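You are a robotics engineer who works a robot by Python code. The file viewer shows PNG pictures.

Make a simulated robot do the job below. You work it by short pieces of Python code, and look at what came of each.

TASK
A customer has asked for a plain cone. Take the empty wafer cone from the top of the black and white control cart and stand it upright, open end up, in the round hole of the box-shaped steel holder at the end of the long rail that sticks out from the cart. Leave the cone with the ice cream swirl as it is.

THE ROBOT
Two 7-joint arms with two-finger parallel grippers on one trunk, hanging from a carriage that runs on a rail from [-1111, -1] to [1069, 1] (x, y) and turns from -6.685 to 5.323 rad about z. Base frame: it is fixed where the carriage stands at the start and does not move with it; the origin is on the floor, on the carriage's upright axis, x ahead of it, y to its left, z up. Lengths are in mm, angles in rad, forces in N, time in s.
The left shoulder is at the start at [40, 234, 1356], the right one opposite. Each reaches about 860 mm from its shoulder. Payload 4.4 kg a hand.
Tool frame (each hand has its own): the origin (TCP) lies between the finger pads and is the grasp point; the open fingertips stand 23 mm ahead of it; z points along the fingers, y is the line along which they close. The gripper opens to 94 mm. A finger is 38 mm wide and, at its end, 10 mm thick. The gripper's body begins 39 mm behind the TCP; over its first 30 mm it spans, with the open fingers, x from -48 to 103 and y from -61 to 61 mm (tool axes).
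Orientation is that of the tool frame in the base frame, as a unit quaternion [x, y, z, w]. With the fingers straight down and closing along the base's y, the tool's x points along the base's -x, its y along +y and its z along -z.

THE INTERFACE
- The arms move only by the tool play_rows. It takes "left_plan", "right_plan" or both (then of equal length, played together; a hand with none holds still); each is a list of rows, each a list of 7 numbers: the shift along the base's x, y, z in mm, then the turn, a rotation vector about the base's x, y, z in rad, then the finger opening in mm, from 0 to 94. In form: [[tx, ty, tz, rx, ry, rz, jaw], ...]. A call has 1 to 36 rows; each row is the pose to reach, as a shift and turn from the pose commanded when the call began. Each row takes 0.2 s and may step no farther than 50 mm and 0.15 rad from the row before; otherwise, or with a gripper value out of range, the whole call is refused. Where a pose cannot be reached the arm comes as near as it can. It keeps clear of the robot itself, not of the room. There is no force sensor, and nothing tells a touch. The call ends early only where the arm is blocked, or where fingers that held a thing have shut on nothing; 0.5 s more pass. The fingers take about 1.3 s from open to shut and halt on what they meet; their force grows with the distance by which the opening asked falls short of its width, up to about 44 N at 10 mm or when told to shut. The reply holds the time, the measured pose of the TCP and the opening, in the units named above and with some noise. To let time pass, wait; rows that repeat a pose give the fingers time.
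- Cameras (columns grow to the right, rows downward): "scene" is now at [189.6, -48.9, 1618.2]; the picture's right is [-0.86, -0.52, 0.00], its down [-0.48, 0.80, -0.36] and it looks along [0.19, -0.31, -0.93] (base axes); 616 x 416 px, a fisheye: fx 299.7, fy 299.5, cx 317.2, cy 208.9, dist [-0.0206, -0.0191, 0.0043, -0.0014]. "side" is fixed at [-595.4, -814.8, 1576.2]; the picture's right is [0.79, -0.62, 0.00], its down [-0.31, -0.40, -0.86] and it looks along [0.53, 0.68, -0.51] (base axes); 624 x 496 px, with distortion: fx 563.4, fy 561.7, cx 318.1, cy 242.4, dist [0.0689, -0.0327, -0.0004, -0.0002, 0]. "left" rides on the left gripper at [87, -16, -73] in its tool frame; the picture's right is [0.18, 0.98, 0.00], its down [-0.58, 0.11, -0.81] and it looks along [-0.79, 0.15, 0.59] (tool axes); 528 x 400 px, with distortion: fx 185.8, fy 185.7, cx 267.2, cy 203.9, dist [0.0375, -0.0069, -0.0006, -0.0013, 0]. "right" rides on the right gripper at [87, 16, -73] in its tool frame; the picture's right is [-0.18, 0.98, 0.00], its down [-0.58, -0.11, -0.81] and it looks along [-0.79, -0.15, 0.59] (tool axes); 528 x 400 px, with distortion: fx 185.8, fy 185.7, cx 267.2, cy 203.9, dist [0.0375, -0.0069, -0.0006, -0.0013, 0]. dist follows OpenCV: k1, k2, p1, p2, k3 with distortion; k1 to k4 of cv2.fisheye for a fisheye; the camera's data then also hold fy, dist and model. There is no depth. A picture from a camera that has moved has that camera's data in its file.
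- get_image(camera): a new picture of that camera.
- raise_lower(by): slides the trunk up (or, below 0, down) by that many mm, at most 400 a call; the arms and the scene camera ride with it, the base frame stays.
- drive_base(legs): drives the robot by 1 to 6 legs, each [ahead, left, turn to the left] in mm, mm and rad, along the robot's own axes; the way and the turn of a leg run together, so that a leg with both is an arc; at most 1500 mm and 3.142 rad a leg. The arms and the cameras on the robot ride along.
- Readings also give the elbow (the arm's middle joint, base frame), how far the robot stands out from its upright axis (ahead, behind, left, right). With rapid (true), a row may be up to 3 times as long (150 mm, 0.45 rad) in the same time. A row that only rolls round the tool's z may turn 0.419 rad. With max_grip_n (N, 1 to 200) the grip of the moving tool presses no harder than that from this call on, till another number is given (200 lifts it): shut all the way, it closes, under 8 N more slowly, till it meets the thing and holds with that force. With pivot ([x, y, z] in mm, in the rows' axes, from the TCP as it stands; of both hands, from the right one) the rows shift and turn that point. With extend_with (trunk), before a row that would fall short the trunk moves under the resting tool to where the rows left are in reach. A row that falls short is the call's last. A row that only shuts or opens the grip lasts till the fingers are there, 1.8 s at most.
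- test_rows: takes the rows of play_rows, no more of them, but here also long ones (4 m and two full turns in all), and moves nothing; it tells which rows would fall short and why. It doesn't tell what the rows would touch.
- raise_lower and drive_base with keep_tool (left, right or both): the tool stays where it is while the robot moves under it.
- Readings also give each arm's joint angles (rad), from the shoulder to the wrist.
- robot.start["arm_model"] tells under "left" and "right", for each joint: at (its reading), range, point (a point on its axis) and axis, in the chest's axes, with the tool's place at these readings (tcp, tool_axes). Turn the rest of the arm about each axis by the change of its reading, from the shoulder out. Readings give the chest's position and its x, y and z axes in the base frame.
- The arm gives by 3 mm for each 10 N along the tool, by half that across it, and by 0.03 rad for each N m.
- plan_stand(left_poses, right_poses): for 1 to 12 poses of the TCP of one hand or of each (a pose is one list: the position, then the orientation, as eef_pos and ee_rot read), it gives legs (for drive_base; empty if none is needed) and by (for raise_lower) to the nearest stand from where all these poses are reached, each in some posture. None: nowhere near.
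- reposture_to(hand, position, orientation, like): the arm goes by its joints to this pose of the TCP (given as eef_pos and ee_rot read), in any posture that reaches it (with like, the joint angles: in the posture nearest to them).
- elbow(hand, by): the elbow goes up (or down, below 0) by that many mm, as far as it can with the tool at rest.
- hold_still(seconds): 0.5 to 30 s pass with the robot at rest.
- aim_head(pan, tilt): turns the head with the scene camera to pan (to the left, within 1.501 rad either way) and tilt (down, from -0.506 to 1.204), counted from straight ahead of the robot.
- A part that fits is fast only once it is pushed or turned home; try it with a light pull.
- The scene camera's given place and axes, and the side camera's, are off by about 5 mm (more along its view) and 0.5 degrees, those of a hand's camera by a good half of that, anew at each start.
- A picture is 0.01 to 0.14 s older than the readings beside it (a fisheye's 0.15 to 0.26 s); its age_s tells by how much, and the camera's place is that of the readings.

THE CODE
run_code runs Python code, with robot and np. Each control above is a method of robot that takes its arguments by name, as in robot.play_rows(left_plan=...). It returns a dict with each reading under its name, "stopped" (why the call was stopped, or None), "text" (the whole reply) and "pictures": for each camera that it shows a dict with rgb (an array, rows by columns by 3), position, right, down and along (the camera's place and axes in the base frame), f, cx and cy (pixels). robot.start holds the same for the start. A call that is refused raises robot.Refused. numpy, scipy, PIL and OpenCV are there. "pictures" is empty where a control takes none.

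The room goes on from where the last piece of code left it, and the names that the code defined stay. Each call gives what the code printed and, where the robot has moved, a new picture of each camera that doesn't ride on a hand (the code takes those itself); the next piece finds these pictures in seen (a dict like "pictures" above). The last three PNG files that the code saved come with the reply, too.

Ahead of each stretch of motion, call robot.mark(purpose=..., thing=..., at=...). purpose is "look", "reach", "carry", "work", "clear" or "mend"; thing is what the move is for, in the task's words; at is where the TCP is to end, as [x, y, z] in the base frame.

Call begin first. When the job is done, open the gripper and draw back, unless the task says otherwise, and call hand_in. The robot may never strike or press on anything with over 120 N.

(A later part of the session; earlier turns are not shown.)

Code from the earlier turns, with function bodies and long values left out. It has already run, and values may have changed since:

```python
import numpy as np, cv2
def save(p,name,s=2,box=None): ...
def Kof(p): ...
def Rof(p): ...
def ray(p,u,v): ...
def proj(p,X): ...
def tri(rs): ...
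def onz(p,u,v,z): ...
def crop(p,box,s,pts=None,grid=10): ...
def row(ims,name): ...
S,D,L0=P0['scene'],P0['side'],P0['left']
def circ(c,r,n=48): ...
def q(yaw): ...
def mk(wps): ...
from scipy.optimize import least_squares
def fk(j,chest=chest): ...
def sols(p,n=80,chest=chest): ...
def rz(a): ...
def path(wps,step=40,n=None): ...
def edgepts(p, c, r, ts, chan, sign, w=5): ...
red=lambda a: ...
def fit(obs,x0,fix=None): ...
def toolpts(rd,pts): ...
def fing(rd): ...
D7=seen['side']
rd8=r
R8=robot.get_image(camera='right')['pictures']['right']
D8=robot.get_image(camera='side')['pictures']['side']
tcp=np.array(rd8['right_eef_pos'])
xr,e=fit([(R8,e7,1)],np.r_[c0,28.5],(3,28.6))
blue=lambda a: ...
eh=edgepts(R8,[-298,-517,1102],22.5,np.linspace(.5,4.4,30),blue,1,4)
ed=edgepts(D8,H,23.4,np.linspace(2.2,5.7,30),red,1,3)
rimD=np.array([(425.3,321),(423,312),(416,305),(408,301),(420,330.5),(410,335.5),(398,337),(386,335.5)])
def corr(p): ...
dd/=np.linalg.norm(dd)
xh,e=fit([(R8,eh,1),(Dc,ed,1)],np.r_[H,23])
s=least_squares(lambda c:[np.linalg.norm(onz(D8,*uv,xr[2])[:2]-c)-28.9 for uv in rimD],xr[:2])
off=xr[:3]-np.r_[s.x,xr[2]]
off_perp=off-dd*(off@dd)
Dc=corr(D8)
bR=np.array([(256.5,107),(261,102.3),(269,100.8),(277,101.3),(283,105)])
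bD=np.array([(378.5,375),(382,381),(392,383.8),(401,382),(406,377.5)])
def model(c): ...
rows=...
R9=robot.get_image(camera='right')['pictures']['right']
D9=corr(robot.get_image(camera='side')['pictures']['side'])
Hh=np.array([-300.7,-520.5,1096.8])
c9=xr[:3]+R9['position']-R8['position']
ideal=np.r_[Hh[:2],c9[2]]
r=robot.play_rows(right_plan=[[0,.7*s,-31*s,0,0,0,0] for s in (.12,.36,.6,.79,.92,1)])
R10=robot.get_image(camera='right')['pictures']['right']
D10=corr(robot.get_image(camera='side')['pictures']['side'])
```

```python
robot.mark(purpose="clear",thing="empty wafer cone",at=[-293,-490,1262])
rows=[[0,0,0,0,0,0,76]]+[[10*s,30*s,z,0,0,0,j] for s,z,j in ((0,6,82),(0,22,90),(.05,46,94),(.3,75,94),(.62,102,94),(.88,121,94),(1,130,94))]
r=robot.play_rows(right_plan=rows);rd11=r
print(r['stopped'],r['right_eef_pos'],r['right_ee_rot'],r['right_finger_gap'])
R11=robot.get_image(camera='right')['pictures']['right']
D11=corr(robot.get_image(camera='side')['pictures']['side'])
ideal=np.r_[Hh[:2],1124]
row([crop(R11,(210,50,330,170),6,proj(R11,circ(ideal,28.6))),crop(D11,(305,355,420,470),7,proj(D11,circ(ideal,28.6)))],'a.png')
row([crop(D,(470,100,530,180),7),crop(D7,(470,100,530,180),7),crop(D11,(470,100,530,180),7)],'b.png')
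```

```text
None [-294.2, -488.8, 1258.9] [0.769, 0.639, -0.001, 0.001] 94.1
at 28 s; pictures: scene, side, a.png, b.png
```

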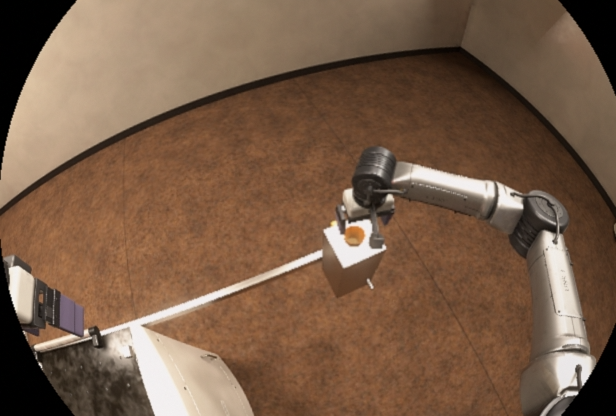

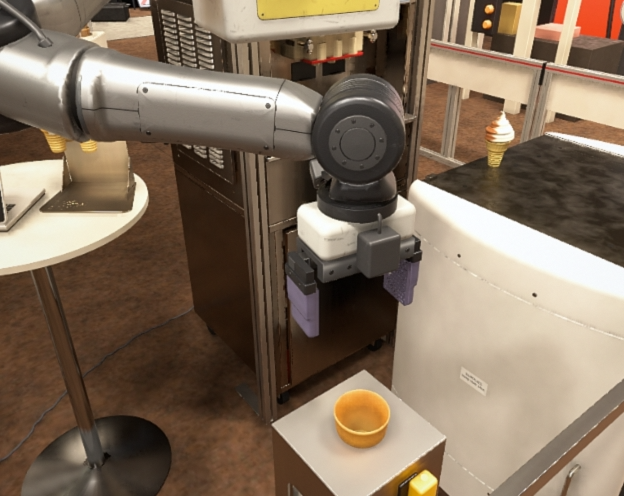

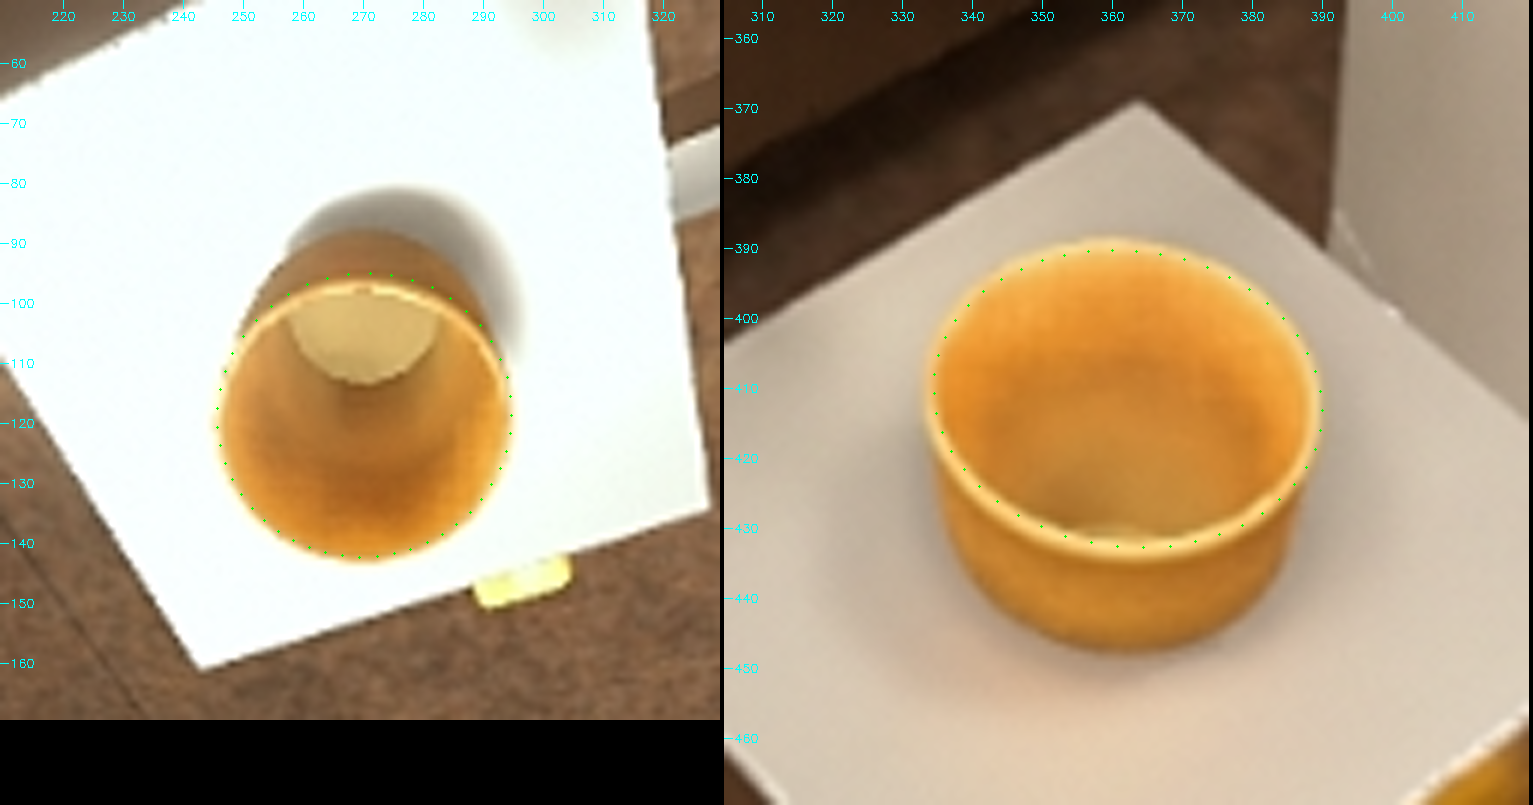

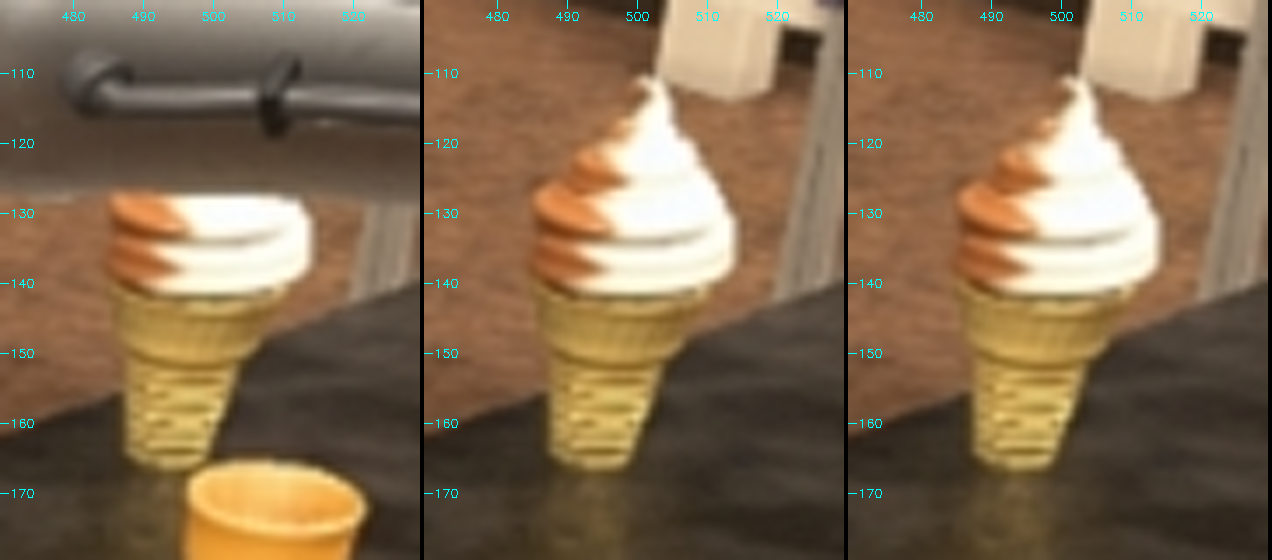

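Request:
hand_in()

```text
Handed in.
```

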